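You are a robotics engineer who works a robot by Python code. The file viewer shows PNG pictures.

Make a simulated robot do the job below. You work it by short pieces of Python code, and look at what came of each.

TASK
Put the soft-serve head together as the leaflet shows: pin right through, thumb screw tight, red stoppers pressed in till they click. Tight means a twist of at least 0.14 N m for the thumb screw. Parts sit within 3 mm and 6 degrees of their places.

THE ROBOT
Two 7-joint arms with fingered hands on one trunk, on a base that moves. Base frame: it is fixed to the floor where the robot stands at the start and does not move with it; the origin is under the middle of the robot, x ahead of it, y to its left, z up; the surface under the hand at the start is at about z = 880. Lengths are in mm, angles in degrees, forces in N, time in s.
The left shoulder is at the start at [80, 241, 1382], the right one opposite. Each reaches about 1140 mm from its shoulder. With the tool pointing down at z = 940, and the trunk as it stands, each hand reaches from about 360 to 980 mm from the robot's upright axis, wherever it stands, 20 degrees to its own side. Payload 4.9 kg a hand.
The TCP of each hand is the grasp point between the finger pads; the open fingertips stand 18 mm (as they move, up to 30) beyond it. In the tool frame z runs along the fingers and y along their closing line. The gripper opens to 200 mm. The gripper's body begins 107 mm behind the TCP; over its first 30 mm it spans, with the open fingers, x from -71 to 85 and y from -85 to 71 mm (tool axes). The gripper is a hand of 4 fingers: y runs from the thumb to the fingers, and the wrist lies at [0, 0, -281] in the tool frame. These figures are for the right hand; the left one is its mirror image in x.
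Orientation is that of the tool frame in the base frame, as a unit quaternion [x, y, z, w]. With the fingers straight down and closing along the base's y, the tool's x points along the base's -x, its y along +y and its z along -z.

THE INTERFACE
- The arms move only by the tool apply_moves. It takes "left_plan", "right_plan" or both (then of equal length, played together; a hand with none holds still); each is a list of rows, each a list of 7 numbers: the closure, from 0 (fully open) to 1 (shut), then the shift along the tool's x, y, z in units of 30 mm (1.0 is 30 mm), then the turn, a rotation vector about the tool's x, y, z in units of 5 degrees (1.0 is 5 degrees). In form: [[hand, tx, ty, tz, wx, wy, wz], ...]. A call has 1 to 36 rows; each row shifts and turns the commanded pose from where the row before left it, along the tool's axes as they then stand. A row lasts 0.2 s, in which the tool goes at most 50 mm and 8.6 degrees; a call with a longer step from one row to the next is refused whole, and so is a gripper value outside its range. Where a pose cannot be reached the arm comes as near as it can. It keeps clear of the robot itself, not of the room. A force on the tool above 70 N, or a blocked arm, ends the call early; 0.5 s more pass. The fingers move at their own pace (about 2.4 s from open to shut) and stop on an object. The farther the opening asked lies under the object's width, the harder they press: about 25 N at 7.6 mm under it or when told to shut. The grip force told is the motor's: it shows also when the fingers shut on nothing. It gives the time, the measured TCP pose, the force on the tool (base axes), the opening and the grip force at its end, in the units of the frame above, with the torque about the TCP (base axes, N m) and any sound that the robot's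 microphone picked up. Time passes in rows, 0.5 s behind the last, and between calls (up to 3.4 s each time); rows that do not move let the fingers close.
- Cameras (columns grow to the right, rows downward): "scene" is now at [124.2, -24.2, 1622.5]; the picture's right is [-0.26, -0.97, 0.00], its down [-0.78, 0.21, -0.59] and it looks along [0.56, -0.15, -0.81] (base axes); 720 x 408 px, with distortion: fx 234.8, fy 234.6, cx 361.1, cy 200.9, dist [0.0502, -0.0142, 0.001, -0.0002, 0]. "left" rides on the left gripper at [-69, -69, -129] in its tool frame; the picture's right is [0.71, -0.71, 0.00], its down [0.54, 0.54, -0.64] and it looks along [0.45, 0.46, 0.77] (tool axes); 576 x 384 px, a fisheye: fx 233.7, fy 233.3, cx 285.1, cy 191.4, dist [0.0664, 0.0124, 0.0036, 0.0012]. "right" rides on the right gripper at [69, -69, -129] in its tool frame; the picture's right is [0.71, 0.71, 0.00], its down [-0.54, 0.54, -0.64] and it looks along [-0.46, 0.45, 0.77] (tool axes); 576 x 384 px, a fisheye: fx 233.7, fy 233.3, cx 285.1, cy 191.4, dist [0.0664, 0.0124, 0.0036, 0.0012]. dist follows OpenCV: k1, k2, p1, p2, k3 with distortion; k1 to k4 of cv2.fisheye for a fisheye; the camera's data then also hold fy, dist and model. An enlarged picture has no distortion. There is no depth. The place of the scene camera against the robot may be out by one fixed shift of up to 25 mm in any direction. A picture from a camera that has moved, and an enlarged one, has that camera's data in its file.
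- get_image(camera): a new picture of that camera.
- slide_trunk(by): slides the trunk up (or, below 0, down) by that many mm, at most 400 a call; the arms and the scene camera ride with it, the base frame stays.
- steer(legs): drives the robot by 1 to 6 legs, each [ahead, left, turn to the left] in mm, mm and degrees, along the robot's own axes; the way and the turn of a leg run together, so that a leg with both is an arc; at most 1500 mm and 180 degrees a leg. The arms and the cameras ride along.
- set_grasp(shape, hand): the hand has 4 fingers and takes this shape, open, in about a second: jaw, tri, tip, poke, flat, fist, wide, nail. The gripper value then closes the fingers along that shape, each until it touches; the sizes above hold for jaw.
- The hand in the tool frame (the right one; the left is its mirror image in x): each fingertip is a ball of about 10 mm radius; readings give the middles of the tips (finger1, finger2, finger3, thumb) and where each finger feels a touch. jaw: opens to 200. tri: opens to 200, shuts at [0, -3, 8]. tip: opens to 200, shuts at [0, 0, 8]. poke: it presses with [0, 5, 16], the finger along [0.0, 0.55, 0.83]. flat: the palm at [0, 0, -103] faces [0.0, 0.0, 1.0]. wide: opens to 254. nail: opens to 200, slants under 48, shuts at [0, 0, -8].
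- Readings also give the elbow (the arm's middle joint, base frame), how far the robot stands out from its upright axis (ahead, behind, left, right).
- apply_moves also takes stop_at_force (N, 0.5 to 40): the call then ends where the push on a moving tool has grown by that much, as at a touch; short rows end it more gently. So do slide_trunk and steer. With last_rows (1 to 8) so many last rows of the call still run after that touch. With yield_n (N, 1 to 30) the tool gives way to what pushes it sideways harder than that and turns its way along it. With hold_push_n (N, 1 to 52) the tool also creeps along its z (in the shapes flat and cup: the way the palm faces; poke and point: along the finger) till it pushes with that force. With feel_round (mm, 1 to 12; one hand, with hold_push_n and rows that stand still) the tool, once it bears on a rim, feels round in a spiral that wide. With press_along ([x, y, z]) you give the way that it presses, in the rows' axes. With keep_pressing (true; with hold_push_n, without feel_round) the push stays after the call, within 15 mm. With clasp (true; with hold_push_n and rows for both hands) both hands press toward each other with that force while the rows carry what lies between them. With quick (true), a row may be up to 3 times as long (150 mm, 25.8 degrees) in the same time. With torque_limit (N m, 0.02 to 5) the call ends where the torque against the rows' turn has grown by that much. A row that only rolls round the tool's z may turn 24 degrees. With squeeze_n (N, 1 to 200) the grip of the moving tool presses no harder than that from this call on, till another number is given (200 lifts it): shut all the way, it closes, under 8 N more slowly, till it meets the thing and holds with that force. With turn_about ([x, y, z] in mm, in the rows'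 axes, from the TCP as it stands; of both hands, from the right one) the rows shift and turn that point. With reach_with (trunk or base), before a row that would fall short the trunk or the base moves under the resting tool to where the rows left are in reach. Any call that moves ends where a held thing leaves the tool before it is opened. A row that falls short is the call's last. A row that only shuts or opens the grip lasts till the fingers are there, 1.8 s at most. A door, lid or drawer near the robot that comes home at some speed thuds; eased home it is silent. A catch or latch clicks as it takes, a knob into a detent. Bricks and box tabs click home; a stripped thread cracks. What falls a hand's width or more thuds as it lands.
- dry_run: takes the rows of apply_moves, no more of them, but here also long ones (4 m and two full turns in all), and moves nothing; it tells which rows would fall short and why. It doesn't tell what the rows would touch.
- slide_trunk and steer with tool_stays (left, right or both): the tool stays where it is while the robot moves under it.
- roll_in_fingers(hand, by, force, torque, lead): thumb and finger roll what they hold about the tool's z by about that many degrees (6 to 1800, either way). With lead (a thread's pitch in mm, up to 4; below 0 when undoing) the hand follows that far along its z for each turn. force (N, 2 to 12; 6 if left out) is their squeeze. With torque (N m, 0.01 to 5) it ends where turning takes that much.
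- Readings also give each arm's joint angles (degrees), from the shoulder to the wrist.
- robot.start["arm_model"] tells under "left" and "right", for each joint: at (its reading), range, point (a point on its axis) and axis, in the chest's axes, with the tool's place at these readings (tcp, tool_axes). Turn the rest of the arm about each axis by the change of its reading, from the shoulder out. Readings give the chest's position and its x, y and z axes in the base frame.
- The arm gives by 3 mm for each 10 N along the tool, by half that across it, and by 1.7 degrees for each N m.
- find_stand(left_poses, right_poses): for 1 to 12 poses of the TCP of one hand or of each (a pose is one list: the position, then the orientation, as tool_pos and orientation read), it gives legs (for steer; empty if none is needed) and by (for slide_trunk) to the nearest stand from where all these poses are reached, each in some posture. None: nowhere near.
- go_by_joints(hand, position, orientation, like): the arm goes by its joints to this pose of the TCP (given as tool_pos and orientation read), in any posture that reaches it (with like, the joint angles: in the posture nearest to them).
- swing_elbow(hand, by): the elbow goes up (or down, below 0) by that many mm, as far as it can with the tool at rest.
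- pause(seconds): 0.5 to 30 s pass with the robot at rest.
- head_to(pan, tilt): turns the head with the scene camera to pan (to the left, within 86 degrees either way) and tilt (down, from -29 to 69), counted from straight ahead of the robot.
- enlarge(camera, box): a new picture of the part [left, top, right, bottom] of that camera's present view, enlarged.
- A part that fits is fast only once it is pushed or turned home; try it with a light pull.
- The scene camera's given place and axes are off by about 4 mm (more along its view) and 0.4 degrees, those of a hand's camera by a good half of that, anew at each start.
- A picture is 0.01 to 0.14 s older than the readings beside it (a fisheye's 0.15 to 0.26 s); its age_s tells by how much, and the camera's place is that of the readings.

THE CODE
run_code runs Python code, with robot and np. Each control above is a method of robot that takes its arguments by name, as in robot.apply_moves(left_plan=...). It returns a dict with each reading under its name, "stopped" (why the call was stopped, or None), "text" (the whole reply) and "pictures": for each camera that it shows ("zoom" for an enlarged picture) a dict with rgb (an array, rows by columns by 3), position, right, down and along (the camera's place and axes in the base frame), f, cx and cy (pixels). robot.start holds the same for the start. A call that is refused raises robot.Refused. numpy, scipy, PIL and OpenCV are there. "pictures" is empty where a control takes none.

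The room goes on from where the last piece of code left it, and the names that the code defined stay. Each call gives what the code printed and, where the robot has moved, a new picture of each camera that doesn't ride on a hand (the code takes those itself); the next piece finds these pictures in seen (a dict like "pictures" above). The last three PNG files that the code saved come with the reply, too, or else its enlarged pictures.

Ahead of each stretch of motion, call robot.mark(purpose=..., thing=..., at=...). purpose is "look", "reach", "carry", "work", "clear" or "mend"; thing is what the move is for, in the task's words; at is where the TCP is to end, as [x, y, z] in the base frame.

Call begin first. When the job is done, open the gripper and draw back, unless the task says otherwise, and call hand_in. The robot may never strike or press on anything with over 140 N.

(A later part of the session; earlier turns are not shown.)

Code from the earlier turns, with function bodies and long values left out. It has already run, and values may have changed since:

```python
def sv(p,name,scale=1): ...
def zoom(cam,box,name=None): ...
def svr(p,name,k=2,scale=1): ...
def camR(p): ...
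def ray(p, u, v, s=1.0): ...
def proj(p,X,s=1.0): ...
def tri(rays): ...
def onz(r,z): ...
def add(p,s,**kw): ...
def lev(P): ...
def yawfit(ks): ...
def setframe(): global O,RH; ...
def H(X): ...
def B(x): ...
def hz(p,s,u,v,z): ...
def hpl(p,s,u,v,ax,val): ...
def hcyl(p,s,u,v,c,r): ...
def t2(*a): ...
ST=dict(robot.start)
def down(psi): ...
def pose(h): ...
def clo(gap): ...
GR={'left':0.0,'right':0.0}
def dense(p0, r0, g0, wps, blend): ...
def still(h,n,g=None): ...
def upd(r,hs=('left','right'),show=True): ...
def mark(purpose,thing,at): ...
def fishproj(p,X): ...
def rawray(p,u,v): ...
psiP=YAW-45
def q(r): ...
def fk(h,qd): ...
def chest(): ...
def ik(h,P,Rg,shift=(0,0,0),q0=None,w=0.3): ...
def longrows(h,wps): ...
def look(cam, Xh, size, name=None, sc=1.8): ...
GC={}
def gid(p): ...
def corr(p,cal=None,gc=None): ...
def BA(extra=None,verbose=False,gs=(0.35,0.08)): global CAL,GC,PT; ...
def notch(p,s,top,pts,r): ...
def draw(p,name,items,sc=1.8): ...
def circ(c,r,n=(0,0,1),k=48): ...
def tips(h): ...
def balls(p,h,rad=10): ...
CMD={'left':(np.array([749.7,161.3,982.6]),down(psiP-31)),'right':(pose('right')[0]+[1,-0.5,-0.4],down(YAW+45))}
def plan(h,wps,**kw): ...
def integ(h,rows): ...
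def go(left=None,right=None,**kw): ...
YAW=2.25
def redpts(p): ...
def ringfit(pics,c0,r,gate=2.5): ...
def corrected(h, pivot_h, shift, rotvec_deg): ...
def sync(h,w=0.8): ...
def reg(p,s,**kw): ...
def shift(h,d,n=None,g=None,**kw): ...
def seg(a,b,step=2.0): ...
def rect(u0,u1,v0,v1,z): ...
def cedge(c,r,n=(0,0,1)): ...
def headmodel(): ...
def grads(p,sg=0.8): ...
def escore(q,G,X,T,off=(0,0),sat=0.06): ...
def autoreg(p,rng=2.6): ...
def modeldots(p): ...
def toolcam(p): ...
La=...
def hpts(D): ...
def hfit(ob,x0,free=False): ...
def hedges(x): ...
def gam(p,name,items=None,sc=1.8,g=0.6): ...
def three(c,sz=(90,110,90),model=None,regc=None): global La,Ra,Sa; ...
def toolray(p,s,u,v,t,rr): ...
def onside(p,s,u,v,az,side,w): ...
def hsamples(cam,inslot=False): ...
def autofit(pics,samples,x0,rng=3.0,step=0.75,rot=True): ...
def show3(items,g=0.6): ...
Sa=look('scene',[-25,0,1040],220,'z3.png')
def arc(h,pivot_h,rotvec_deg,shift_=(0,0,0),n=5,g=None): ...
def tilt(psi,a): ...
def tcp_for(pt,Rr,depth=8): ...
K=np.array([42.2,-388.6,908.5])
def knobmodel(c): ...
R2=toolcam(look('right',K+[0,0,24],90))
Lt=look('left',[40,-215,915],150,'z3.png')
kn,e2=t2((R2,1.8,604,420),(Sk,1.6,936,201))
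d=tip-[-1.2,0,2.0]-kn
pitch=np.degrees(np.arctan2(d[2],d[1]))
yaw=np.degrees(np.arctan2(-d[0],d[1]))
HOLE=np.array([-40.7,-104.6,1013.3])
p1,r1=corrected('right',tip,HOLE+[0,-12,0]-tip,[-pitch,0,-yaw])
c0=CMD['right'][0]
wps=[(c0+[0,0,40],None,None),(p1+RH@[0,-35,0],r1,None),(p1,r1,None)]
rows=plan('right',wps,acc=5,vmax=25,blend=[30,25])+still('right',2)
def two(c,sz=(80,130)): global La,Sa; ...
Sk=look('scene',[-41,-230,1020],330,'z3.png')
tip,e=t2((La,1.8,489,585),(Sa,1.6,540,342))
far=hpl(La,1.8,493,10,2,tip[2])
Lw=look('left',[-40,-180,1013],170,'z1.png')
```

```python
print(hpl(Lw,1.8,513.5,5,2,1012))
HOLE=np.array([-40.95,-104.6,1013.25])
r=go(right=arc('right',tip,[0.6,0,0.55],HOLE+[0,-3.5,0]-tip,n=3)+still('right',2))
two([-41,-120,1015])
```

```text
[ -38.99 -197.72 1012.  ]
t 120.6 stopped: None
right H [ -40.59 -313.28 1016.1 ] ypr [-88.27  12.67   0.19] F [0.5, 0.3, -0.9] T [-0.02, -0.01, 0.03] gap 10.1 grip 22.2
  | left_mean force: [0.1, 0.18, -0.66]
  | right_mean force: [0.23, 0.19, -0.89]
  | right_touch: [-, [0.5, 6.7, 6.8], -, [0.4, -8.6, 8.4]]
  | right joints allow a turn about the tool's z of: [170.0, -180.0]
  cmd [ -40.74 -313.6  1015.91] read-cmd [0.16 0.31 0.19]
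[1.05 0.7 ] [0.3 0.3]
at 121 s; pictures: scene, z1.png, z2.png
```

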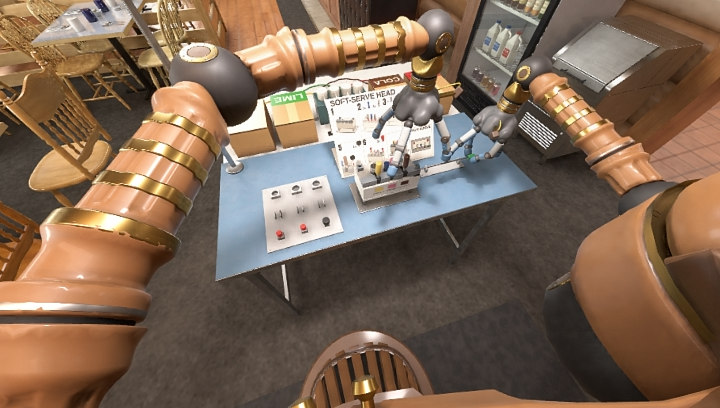

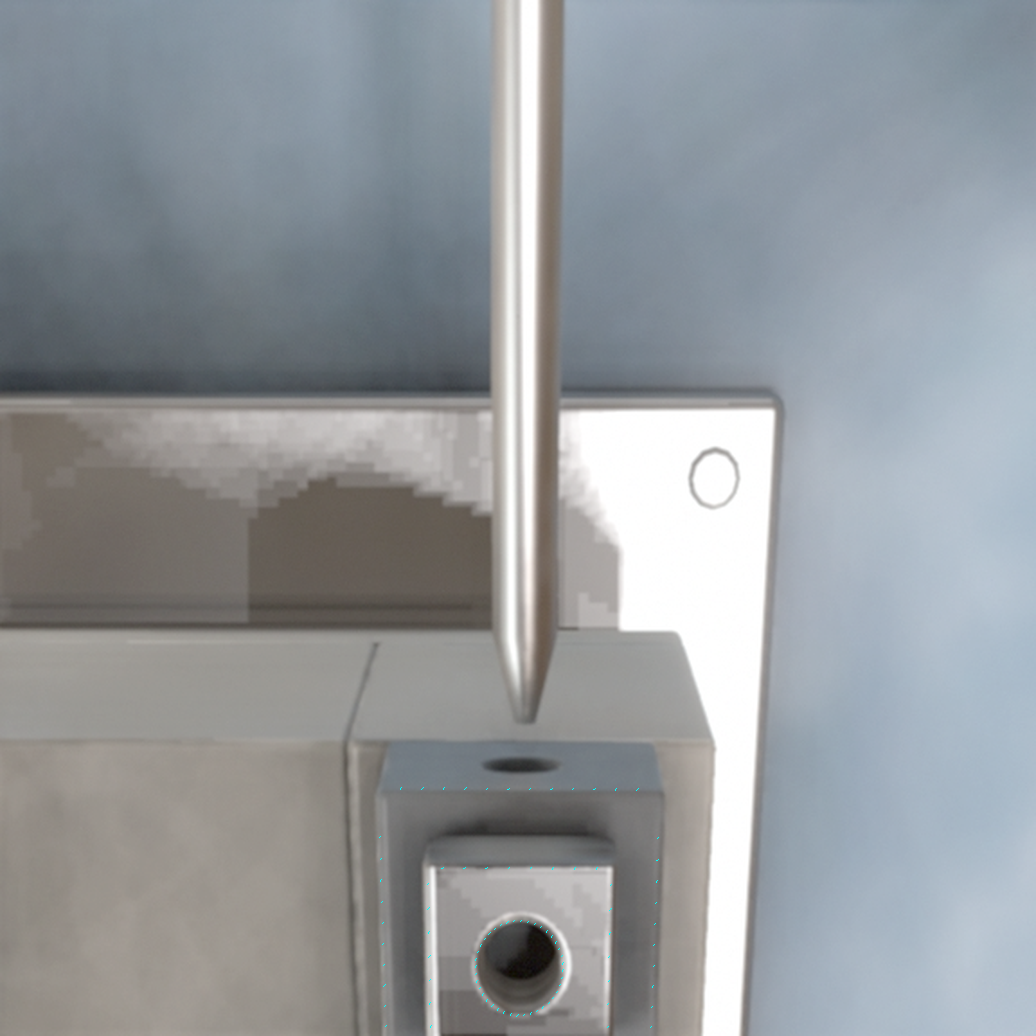

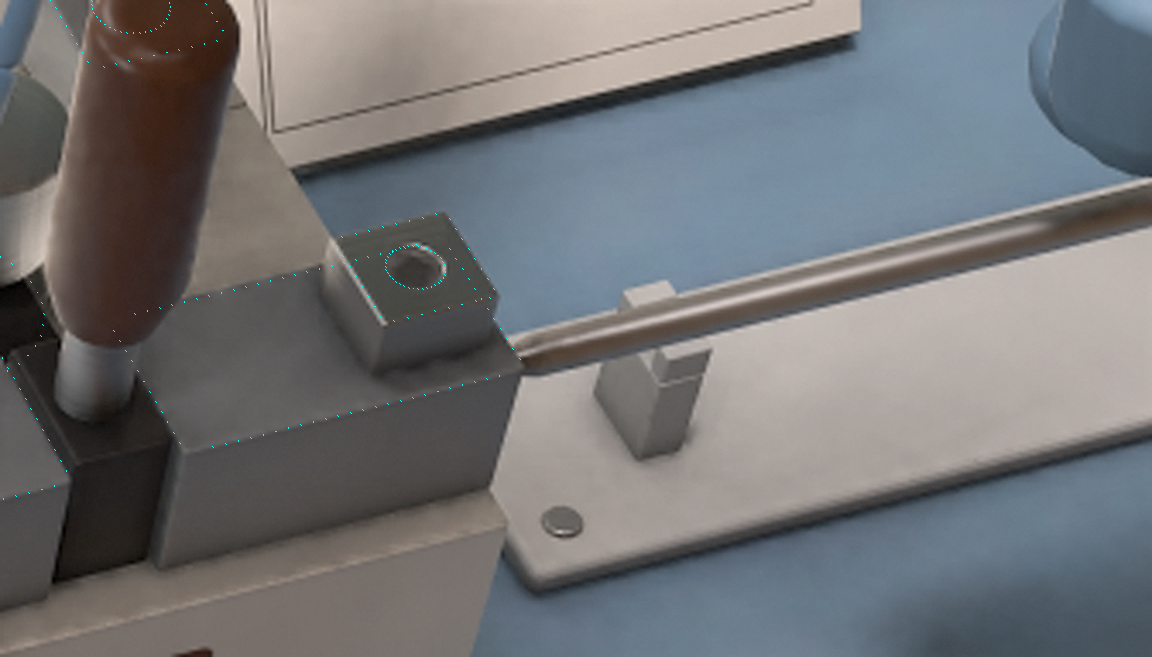

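```python
print(hpl(La,1.8,526,722,2,1013),hpl(La,1.8,520,765,1,-104.6),hpl(Sa,1.6,560,349,0,-41.5),hpl(Sa,1.6,1100,213,0,-41.6))
p0=CMD['right'][0]; p1=p0+RH@[0.4,2,0]; p2=p1+RH@[0,79,0]
mark('carry','pin',p2)
r=go(right=plan('right',[(p1,None,None),(p2,None,None)],vmax=5,acc=2,blend=1),stop_at_force=6)
two([-41,-100,1015],sz=(130,260))
```

```text
[ -41.42 -108.03 1013.  ] [ -40.88 -104.6  1013.41] [ -41.5  -118.15 1012.71] [ -41.6  -199.28 1013.38]
t 124.4 stopped: None
right H [ -41.77 -228.77 1017.7 ] ypr [-88.42  12.91   0.26] F [-0.3, 0.5, 0.6] T [-0.03, -0.04, 0.02] gap 10.1 grip 21.9
  | right_touch: [-, [0.3, 7.1, 6.3], -, [-0.2, -9.3, 7.9]]
  | right joints allow a turn about the tool's z of: [160.0, -190.0]
  cmd [ -40.34 -232.6  1015.91] read-cmd [-1.42  3.83  1.79]
[1.05 0.85] [0.1  0.25]
at 124 s; pictures: scene, z1.png, z2.png
```

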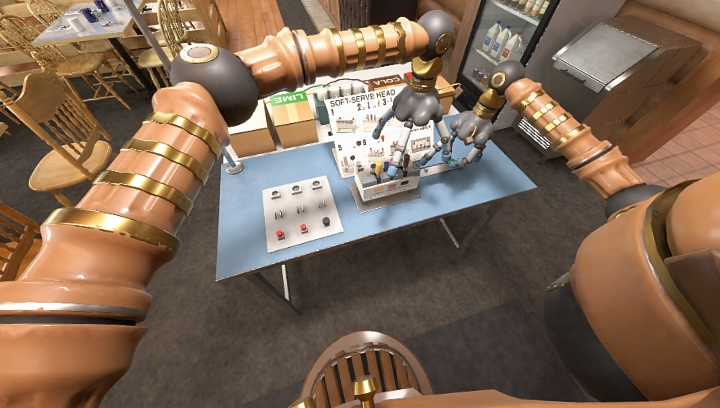

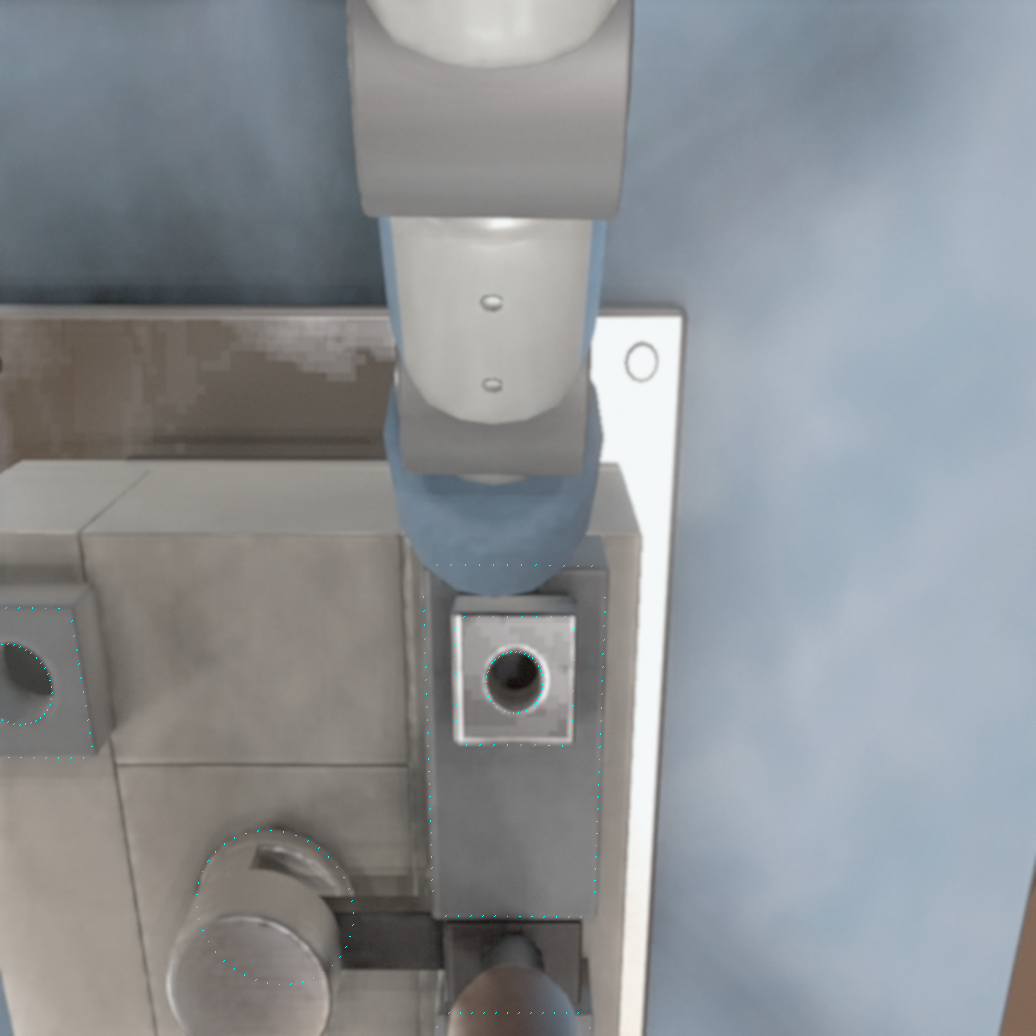

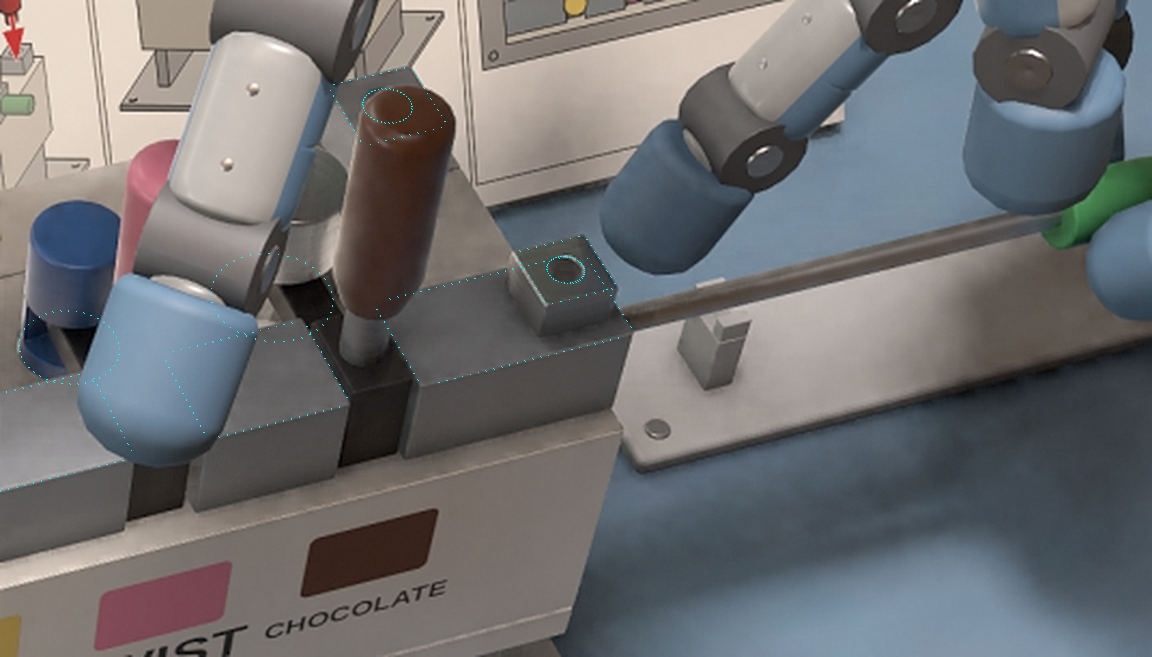

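```python
g=H(PT['screw']); print(g)
lc=H(CMD['left'][0])
lw=[(B([g[0],g[1]-20,1130]),down(psiP),clo(48)),(B([g[0]+.5,g[1],1000]),None,None),(B([g[0]+.5,g[1],918.5]),None,None)]
lrows=plan('left',lw,acc=10,blend=[50,20])
c0=H(CMD['right'][0]); RQ=down(YAW-60)
rrows=still('right',3,clo(34)); GR['right']=clo(34)
rrows+=plan('right',[(B(c0+[0,-30,1]),None,None),(B([-47,-280,1020]),RQ,clo(34))],acc=8,vmax=30,blend=15)
rrows+=still('right',2,clo(3))
print(len(lrows),len(rrows),robot.dry_run(right_plan=rrows)['text'][:60])
mark('reach','pin',B([-47,-280,1020]))
r=go(left=lrows,right=rrows,squeeze_n=200)
print(ST['right_fingertips'],ST['left_fingertips'])
R2=toolcam(look('right',[-41,-250,1012],110)); gam(R2,'z1.png',balls(R2,'right'))
Sk=look('scene',[-41,-170,1020],300); autoreg(Sk); gam(Sk,'z2.png',balls(Sk,'right'),1.6,0.8)
L2=toolcam(look('left',[g[0],g[1],910],100)); t,rr=pose('left'); gam(L2,'z3.png',balls(L2,'left')+[(circ(np.r_[t[:2],917.4],13),'lime')])
```

```text
[-84.58 249.47 917.62]
15 16 every row is in reach
right fingertips at the last pose, as 
t 128.0 stopped: None
left H [-83.37 245.83 917.8 ] ypr [-42.82   0.08   0.21] F [0.2, -1.0, -0.4] T [0.0, 0.02, -0.04] gap 46.0 grip 0.1
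right H [ -45.37 -277.17 1017.7 ] ypr [-58.15  -0.04   0.16] F [0.4, -0.1, -0.9] T [-0.01, 0.0, 0.01] gap 18.2 grip 0.1
  | left joints allow a turn about the tool's z of: [120.0, -240.0]
  | right joints allow a turn about the tool's z of: [190.0, -160.0]
  cmd [-84.08 249.47 918.5 ] read-cmd [ 0.72 -3.64 -0.7 ]
  cmd [ -47. -280. 1020.] read-cmd [ 1.63  2.83 -2.3 ]
[[146.3, -0.3, -13.1], [0.4, 19.3, 8.1], [-142.4, 0.5, -11.0], [-1.0, -18.5, 8.1]] [[-145.8, -0.4, -13.0], [-0.1, 32.8, 8.3], [145.2, 0.2, -11.9], [0.4, -32.7, 7.3]]
at 128 s; pictures: scene, z1.png, z2.png, z3.png
```

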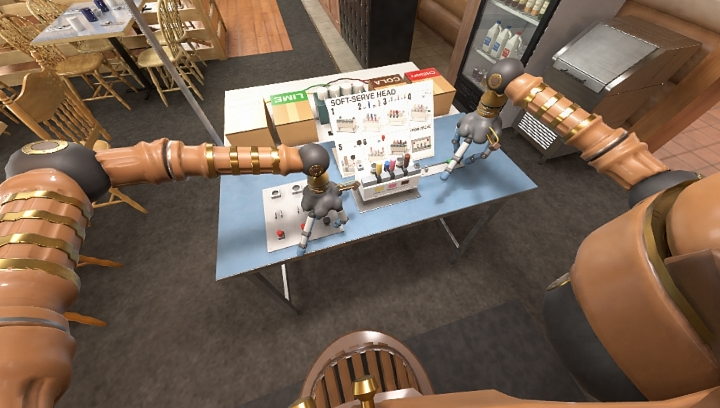

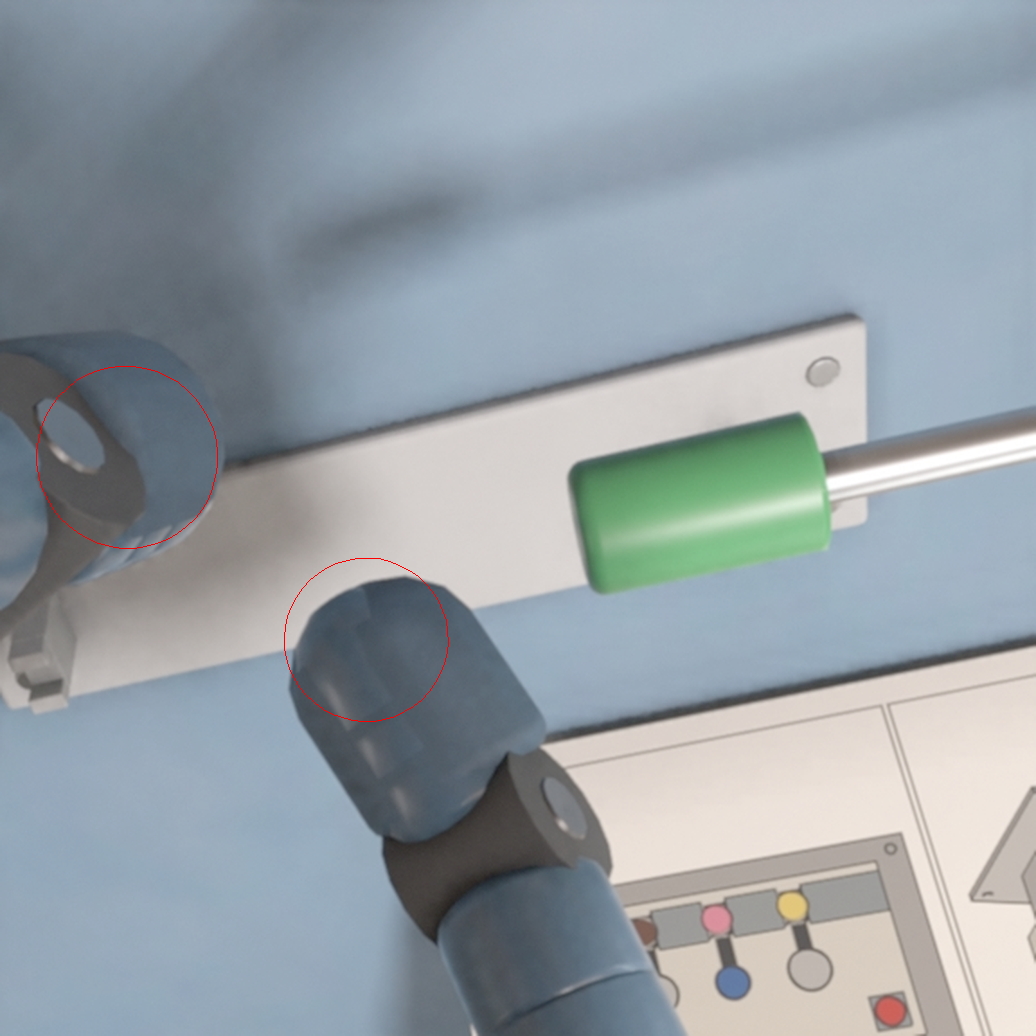

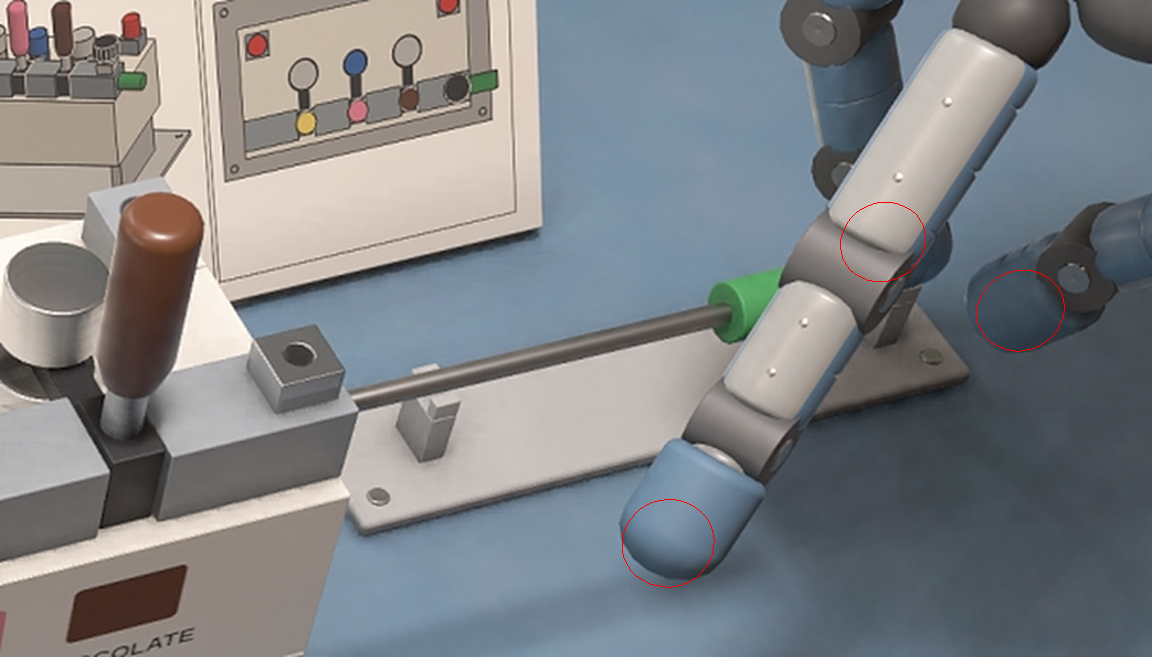

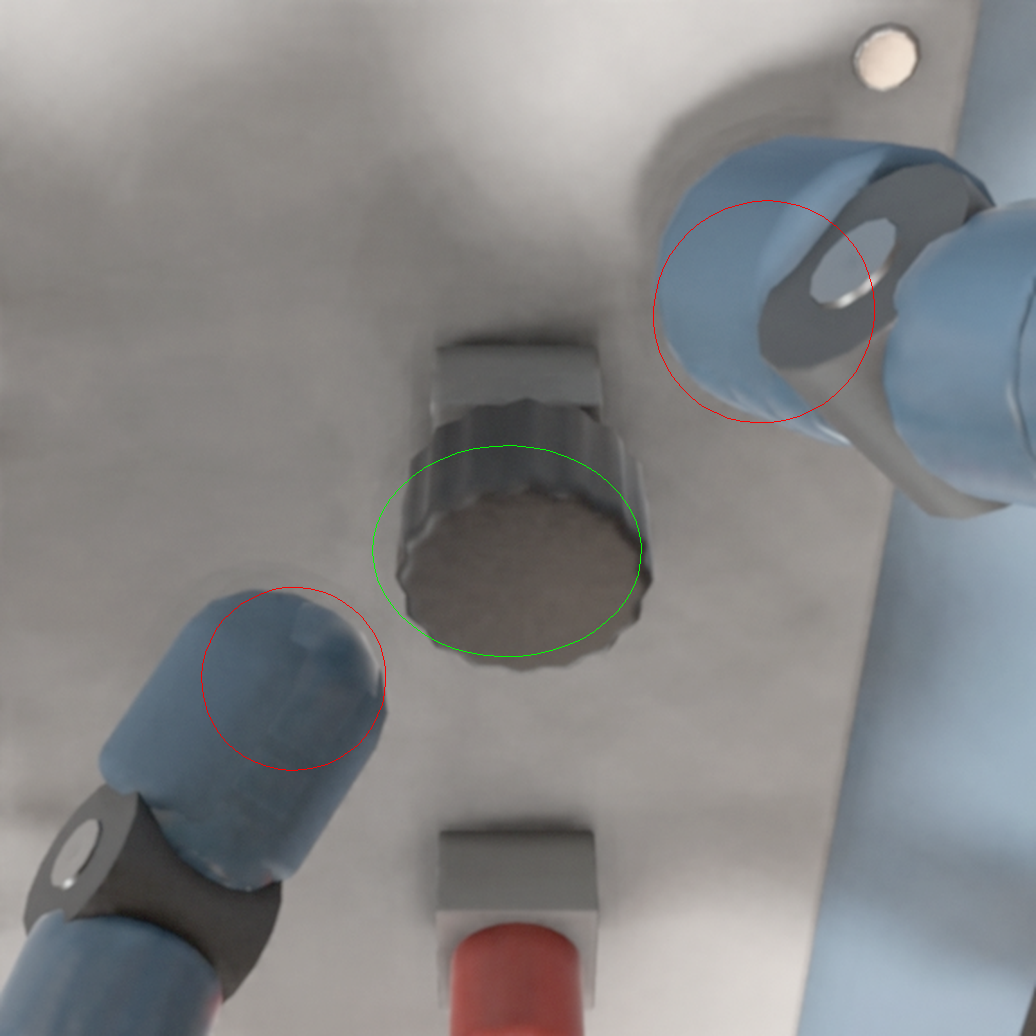

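```python
print(t2((R2,1.8,820,478),(Sk,1.6,731,313)),hpl(R2,1.8,585,527,0,-41),hpl(Sk,1.6,731,313,0,-41))
mark('work','pin',B([-47,-145,1020]))
r=go(right=shift('right',[-1,10,0.5],n=4,g=1.0))
print(ST['right_fingertips'],H(tips('right')))
R2=toolcam(look('right',[-41,-250,1012],90)); gam(R2,'z1.png',balls(R2,'right'))
Sk=look('scene',[-41,-240,1015],150); gam(Sk,'z2.png',balls(Sk,'right'),1.6,0.8)
```

```text
(array([ -42.09, -214.49, 1014.12]), [0.75, 0.75]) [ -41.   -239.67 1013.39] [ -41.   -216.17 1011.58]
t 129.8 stopped: None
right H [ -48.18 -267.25 1020.9 ] ypr [-58.15  -0.04   0.16] F [0.2, -0.2, 1.0] T [0.0, 0.0, 0.02] gap 0.3 grip 25.2
  | right joints allow a turn about the tool's z of: [190.0, -160.0]
  cmd [ -48.  -270.  1020.5] read-cmd [-0.18  2.75  0.4 ]
[[125.9, -0.2, 1.0], [-0.2, 5.5, 7.0], [-125.5, 0.0, 3.4], [-0.3, -7.1, 7.9]] [[-110.53 -157.87 1019.8 ]
 [ -43.28 -264.7  1013.92]
 [  13.81 -376.37 1017.6 ]
 [ -54.19 -271.01 1012.98]]
at 130 s; pictures: scene, z1.png, z2.png
```

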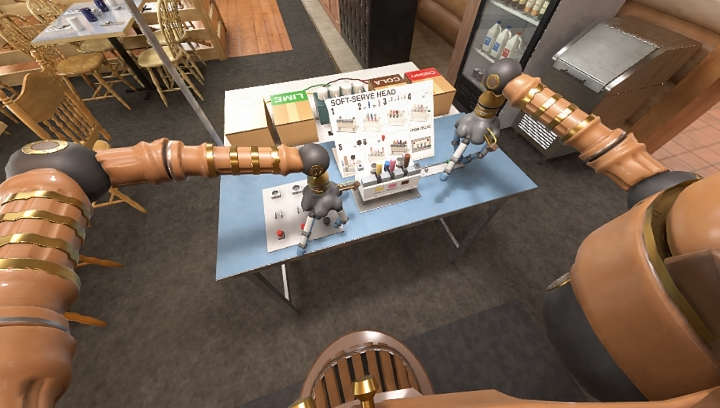

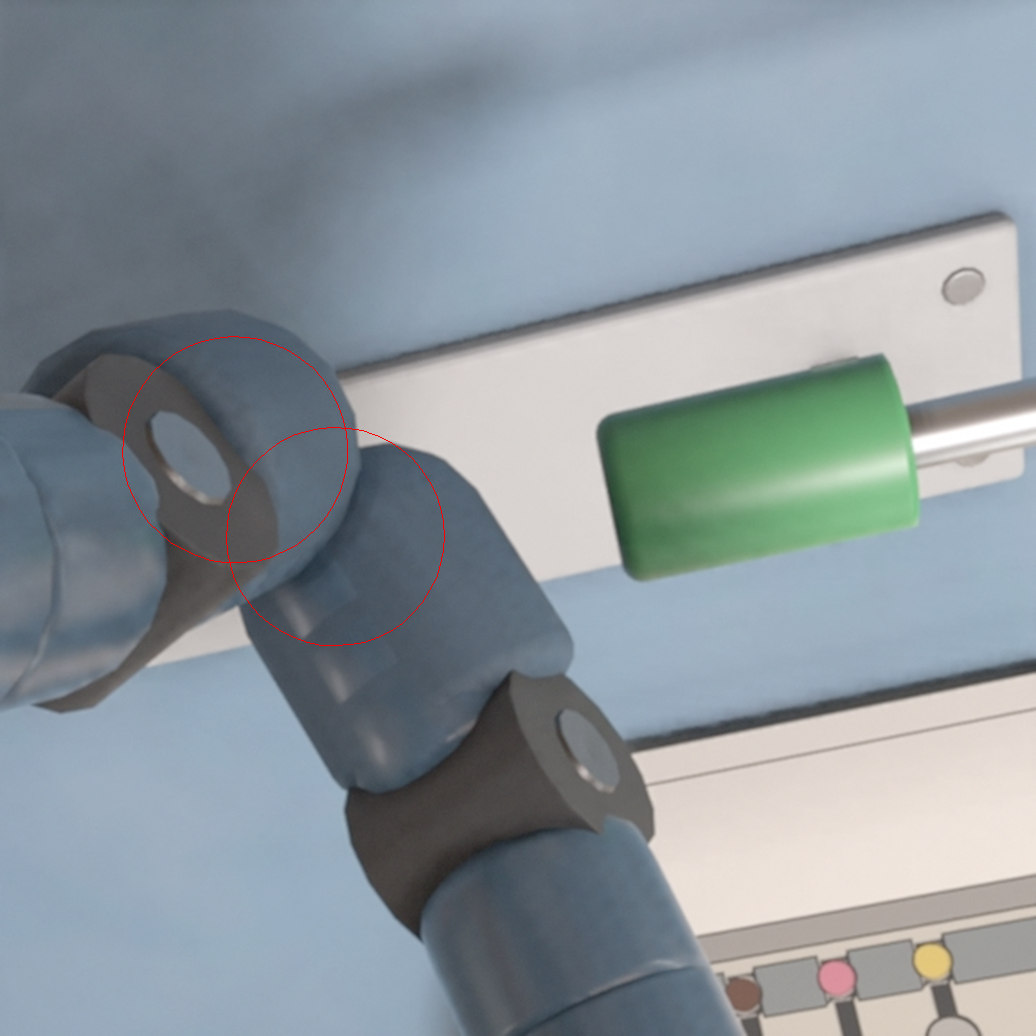

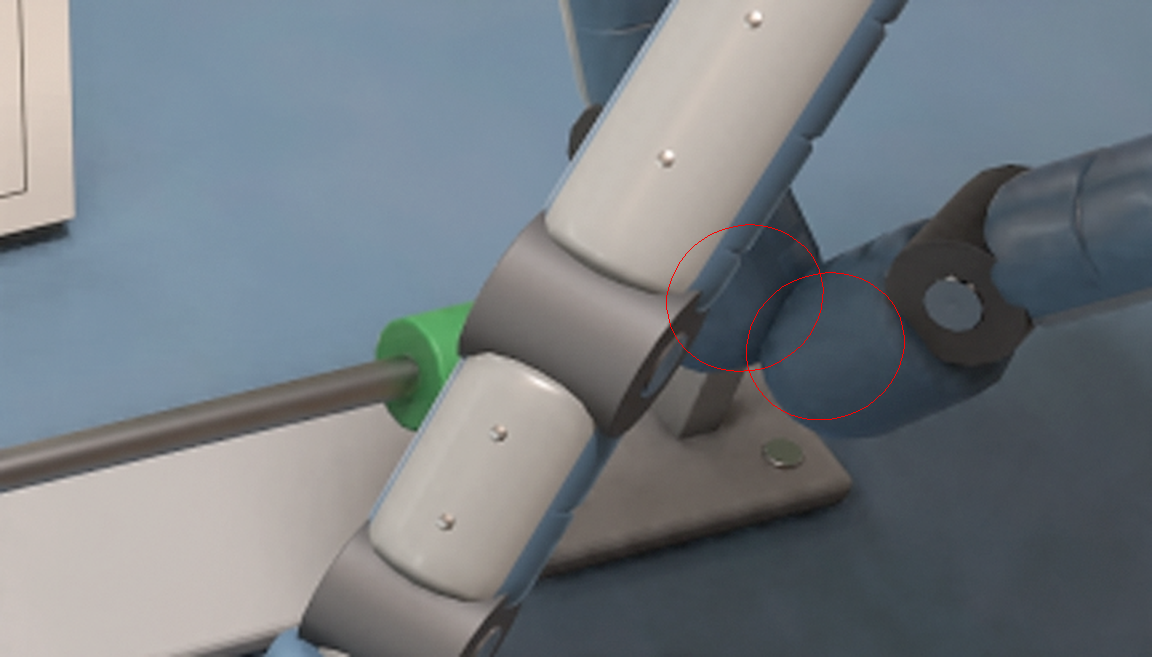

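```python
p0=CMD['right'][0]; p1=p0+RH@[1.3,6,-0.7]; p2=p1+RH@[0,123,0.5]
r=go(right=plan('right',[(p1,None,None),(p2,None,None)],vmax=5,acc=3,blend=2),stop_at_force=8)
print(ST['right_fingertips'],H(tips('right')))
R2=look('right',[-41,-110,1015],100); print(autoreg(R2)); gam(R2,'z1.png',modeldots(R2))
Sk=look('scene',[-41,-20,1035],260); gam(Sk,'z2.png',[],1.6,0.8)
```

```text
t 136.0 stopped: stopped in row 27 (right hand): the force on the tool changed by as much as was asked; the commanded pose now lies on the row's line, as far along as the tool got
right H [ -47.96 -144.36 1019.1 ] ypr [-58.15  -0.06  -0.1 ] F [1.2, -5.3, 1.0] T [-0.01, -0.04, -0.11] gap 0.3 grip 25.0
  | right joints allow a turn about the tool's z of: [170.0, -180.0]
  | stopped in row 27 (right hand): the force on the tool changed by as much as was asked; the commanded pose now lies on the row's line, as far along as the tool got
  resync; planned end [ -46.7 -141.  1020.3]
  cmd [ -47.96 -144.36 1019.1 ] read-cmd [0. 0. 0.]
[[115.7, 0.0, 6.3], [-0.9, 4.0, 7.2], [-128.4, 0.0, 0.0], [-0.3, -7.1, 7.9]] [[-105.11  -43.77 1012.69]
 [ -44.04 -143.18 1011.89]
 [  15.46 -256.01 1019.22]
 [ -53.99 -148.14 1011.21]]
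[2.5  1.45]
at 136 s; pictures: scene, z1.png, z2.png
```

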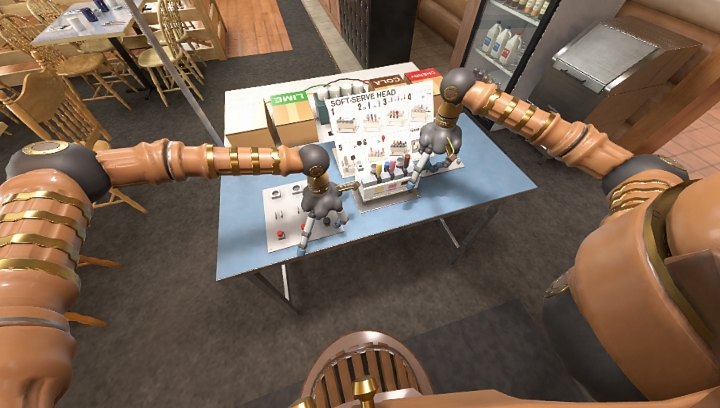

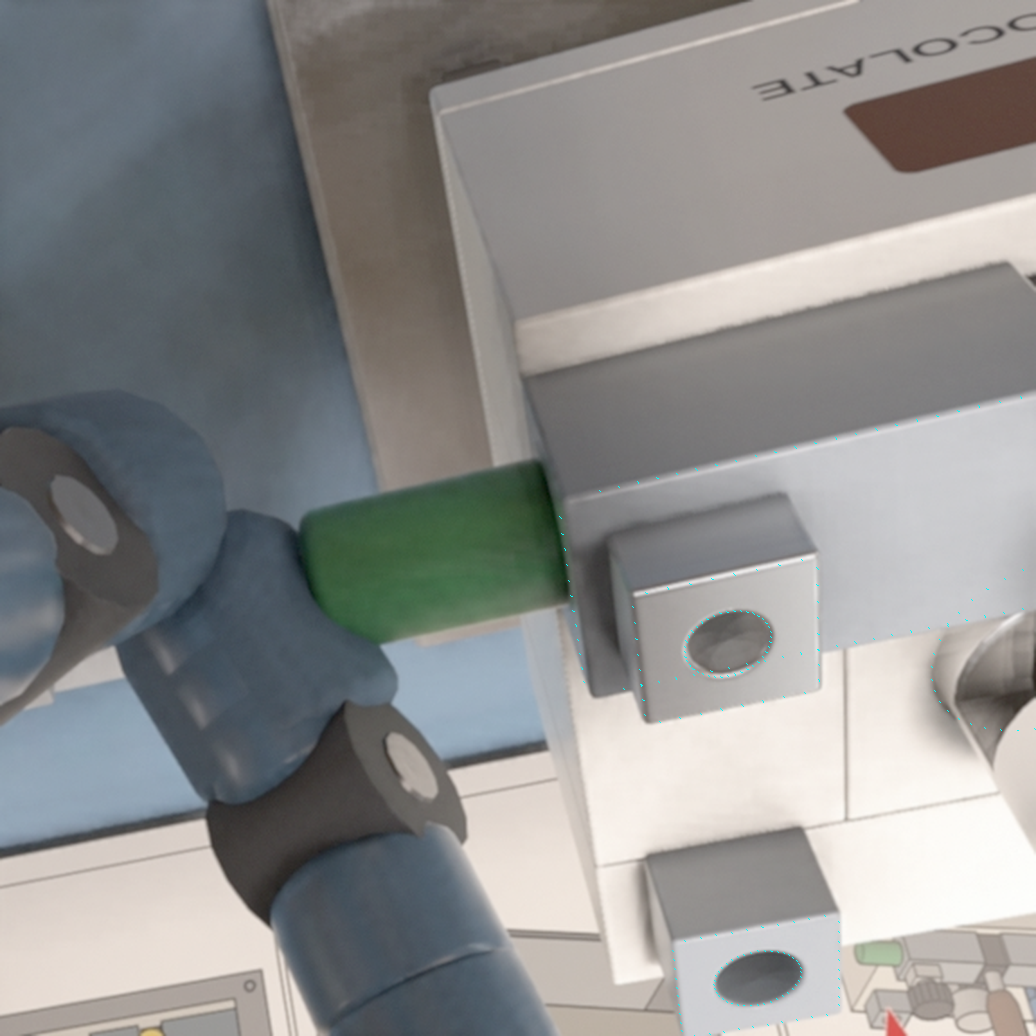

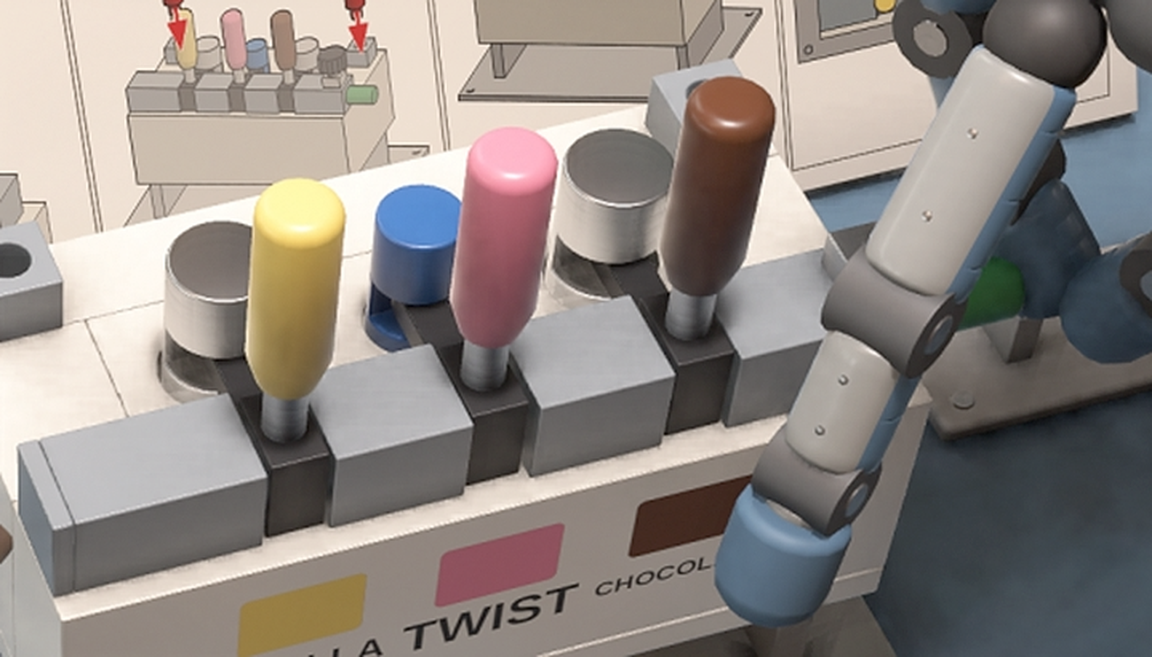

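```python
print(CMD,GR)
print(pose('left'),pose('right'))
print(ST.keys())
```

```text
{'left': (array([565.04,  -7.89, 918.5 ]), Rotation.from_matrix(array([[-0.74,  0.68, -0.  ],
                            [ 0.68,  0.74,  0.  ],
                            [ 0.  , -0.  , -1.  ]]))), 'right': (array([ 616.6, -400. , 1019.1]), Rotation.from_matrix(array([[-0.53,  0.85, -0.  ],
                            [ 0.85,  0.53, -0.  ],
                            [-0.  , -0.  , -1.  ]])))} {'left': 0.76, 'right': 1.0}
(array([566. , -11.6, 918. ]), Rotation.from_matrix(array([[-0.73,  0.68,  0.  ],
                            [ 0.68,  0.73,  0.  ],
                            [ 0.  ,  0.  , -1.  ]]))) (array([ 616.6, -400. , 1019.1]), Rotation.from_matrix(array([[-0.53,  0.85, -0.  ],
                            [ 0.85,  0.53, -0.  ],
                            [-0.  , -0.  , -1.  ]])))
dict_keys(['stopped', 'text', 'clock', 'left_tool_pos', 'left_orientation', 'left_force', 'left_torque', 'left_finger_gap', 'left_grip_force', 'left_shape', 'left_fingertips', 'left_joint angles', 'left_elbow', 'right_tool_pos', 'right_orientation', 'right_force', 'right_torque', 'right_finger_gap', 'right_grip_force', 'right_shape', 'right_fingertips', 'right_joint angles', 'right_elbow', 'trunk travel left (down, up)', 'robot x, y, heading', 'stands out', 'chest position', 'chest axes', 'head pan, tilt', 'pictures', 'arm_model', "right joints allow a turn about the tool's z of", 'stopped in row 27 (right hand)'])
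at 136 s; pictures: none, as the robot has not moved
```

```python
print(ST['text'])
p=robot.get_image(camera='scene')['pictures']['scene']; sv(p,'z1.png',1.6)
L=look('left',[-84.6,249.5,912],90,'z2.png')
S=look('scene',[-84.6,249.5,912],260,'z3.png')
```

```text
clock: 136.0
left_tool_pos: [566.0, -11.6, 918.0]
left_orientation: [0.365, 0.931, 0.002, 0.0]
left_force: [0.1, 0.2, -0.4]
left_torque: [0.0, 0.0, 0.01]
left_finger_gap: 46.8
left_grip_force: 0.1
left_shape: tip
left_fingertips: [[-145.8, -0.4, -13.0], [0.0, 34.1, 8.0], [146.4, -0.1, -12.5], [0.4, -32.7, 7.3]]
left_joint angles: [23.7, 83.6, -109.2, 108.3, -102.9, 74.1, -45.3]
left_elbow: [499.2, 382.6, 1320.5]
right_tool_pos: [616.6, -400.0, 1019.1]
right_orientation: [0.486, 0.874, -0.001, 0.0]
right_force: [1.2, -5.3, 1.0]
right_torque: [-0.01, -0.04, -0.11]
right_finger_gap: 0.3
right_grip_force: 25.0
right_shape: tip
right_fingertips: [[115.7, 0.0, 6.3], [-0.9, 4.0, 7.2], [-128.4, 0.0, 0.0], [-0.3, -7.1, 7.9]]
right_joint angles: [69.3, 71.6, -86.7, 110.4, 73.3, -99.3, 7.4]
right_elbow: [270.7, -625.4, 1243.2]
right joints allow a turn about the tool's z of: [170.0, -180.0]
trunk travel left (down, up): [-401.0, 439.0]
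robot x, y, heading: [0.6, -0.5, 0.1]
stands out: [700.0, 300.0, 457.0, 717.0]
chest position: [7.3, -2.8, 1387.5]
chest axes: [[1.0, 0.0001, -0.0046], [-0.0001, 1.0, 0.0021], [0.0046, -0.0021, 1.0]]
head pan, tilt: [-15.1, 53.9]
stopped in row 27 (right hand): the force on the tool changed by as much as was asked; the commanded pose now lies on the row's line, as far along as the tool got
at 136 s; pictures: z1.png, z2.png, z3.png
```

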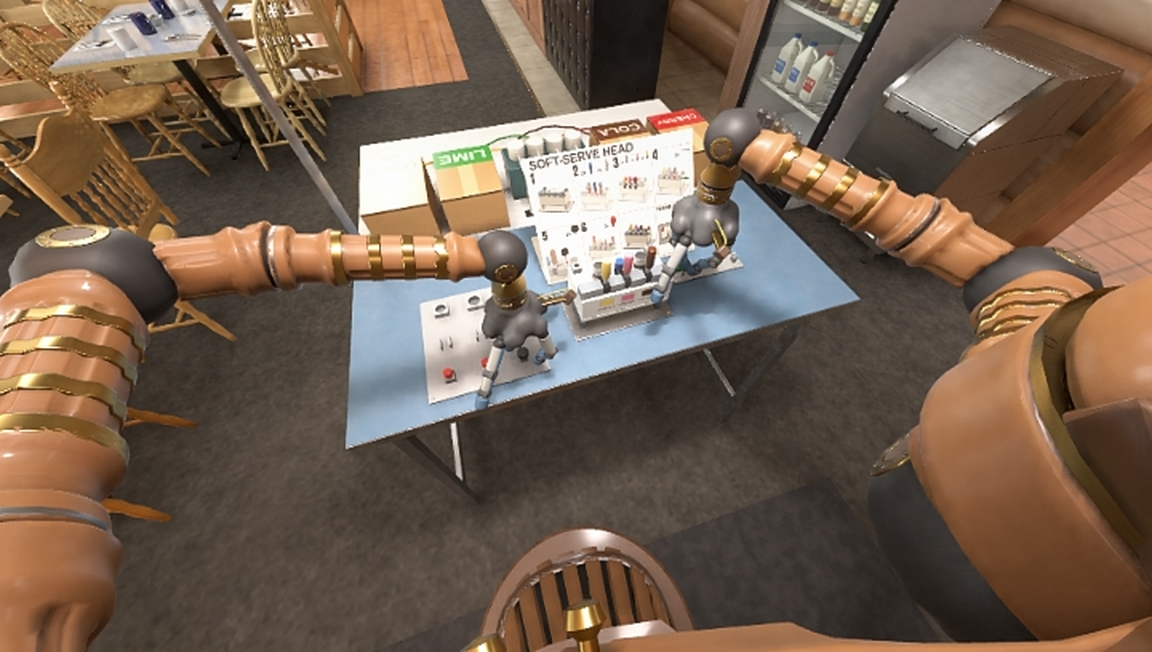

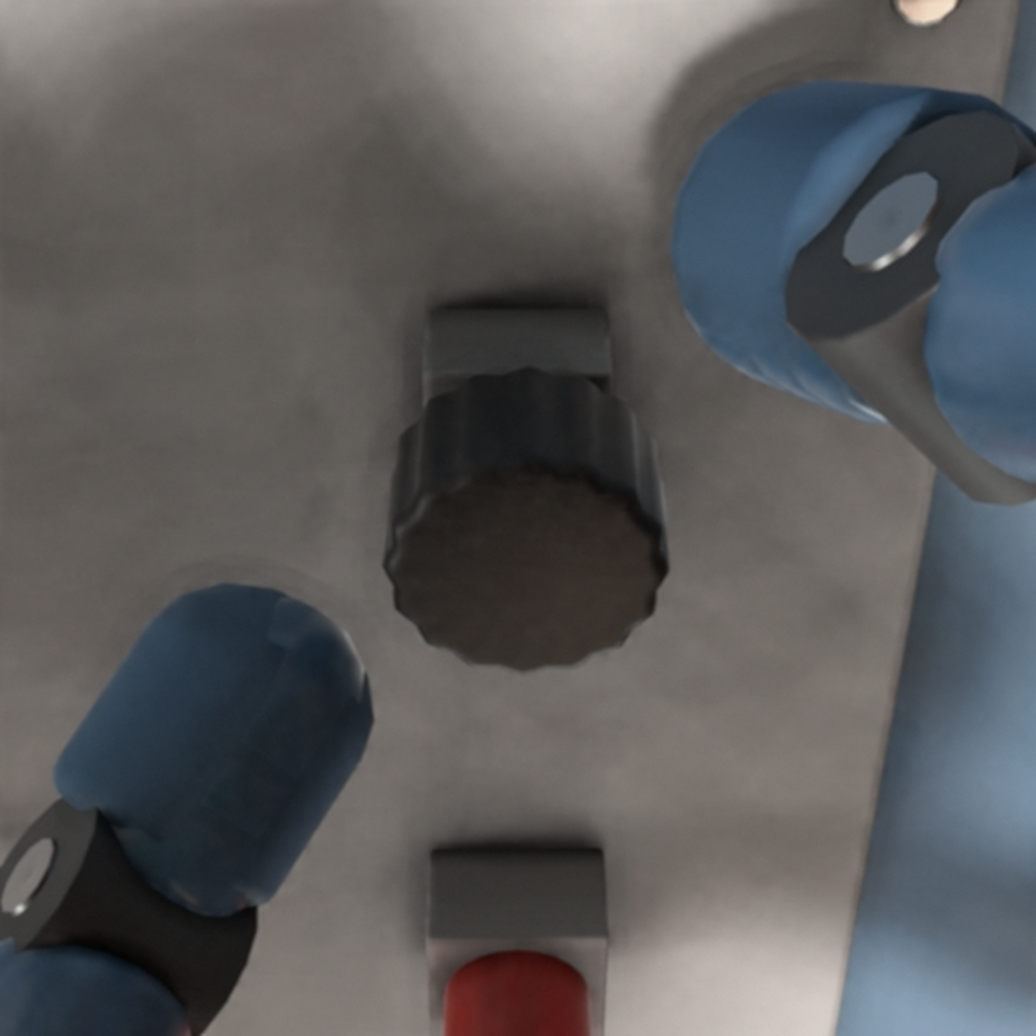

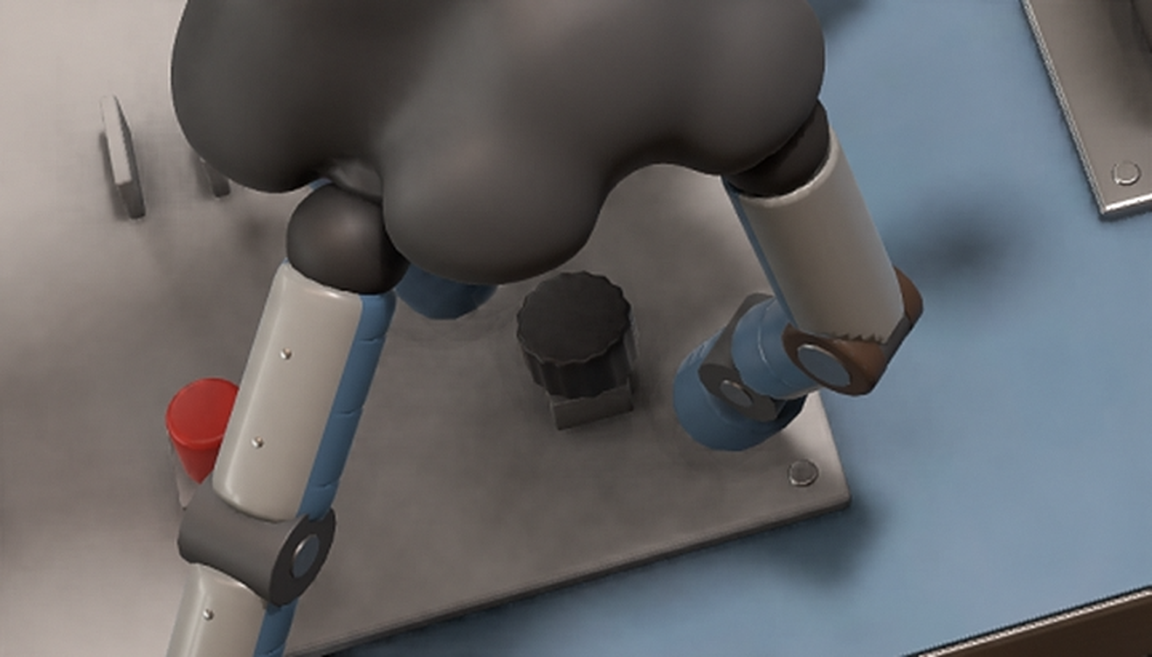

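```python
print(t2((L,1.8,526,568),(S,1.6,574,318)))
Lt=toolcam(L)
for z in (915,917.5,920):
    X=onz(ray(Lt,526,568,1.8),z); a=onz(ray(Lt,385,566,1.8),z); b=onz(ray(Lt,669,566,1.8),z)
    print(z,H(X)-H(pose('left')[0]),np.linalg.norm(a-b))
print(H(pose('left')[0]),[H(t) for t in tips('left')])
```

```text
(array([-85.6 , 249.03, 918.58]), [0.29, 0.29])
915 [-0.97  8.75 -3.  ] 25.957752406261196
917.5 [-0.96  6.73 -0.5 ] 25.464788597889058
920 [-0.95  4.7   2.  ] 24.97182478951692
[-83.27 245.72 918.  ] [array([ 19.4 , 142.18, 930.79]), array([-59.12, 269.84, 910.13]), array([-186.76,  349.25,  930.71]), array([-106.69,  222.94,  910.58])]
at 136 s; pictures: none, as the robot has not moved
```

```python
tp=tips('left')
def bl(p,rad=10.5): return [(circ(t,rad,t-corr(p)['position']),'red') for t in tp]
mid=(tp[1]+tp[3])/2
kn=[(circ(B([-85.6,249.03,918.6]),13),'yellow'),(circ(B([-85.6,249.03,904]),13),'yellow'),(np.array([mid]),'cyan'),(circ(mid+[0,0,8],13),'cyan')]
gam(L,'z1.png',bl(L)+kn); gam(S,'z2.png',bl(S)+kn,1.6,0.8)
print(gid(L) in GC, corr(L)['position']-L['position'], Lt['position']-L['position'])
```

```text
False [ 0.19 -2.44 -1.69] [ 0.63 -1.79 -0.96]
at 136 s; pictures: z1.png, z2.png
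```

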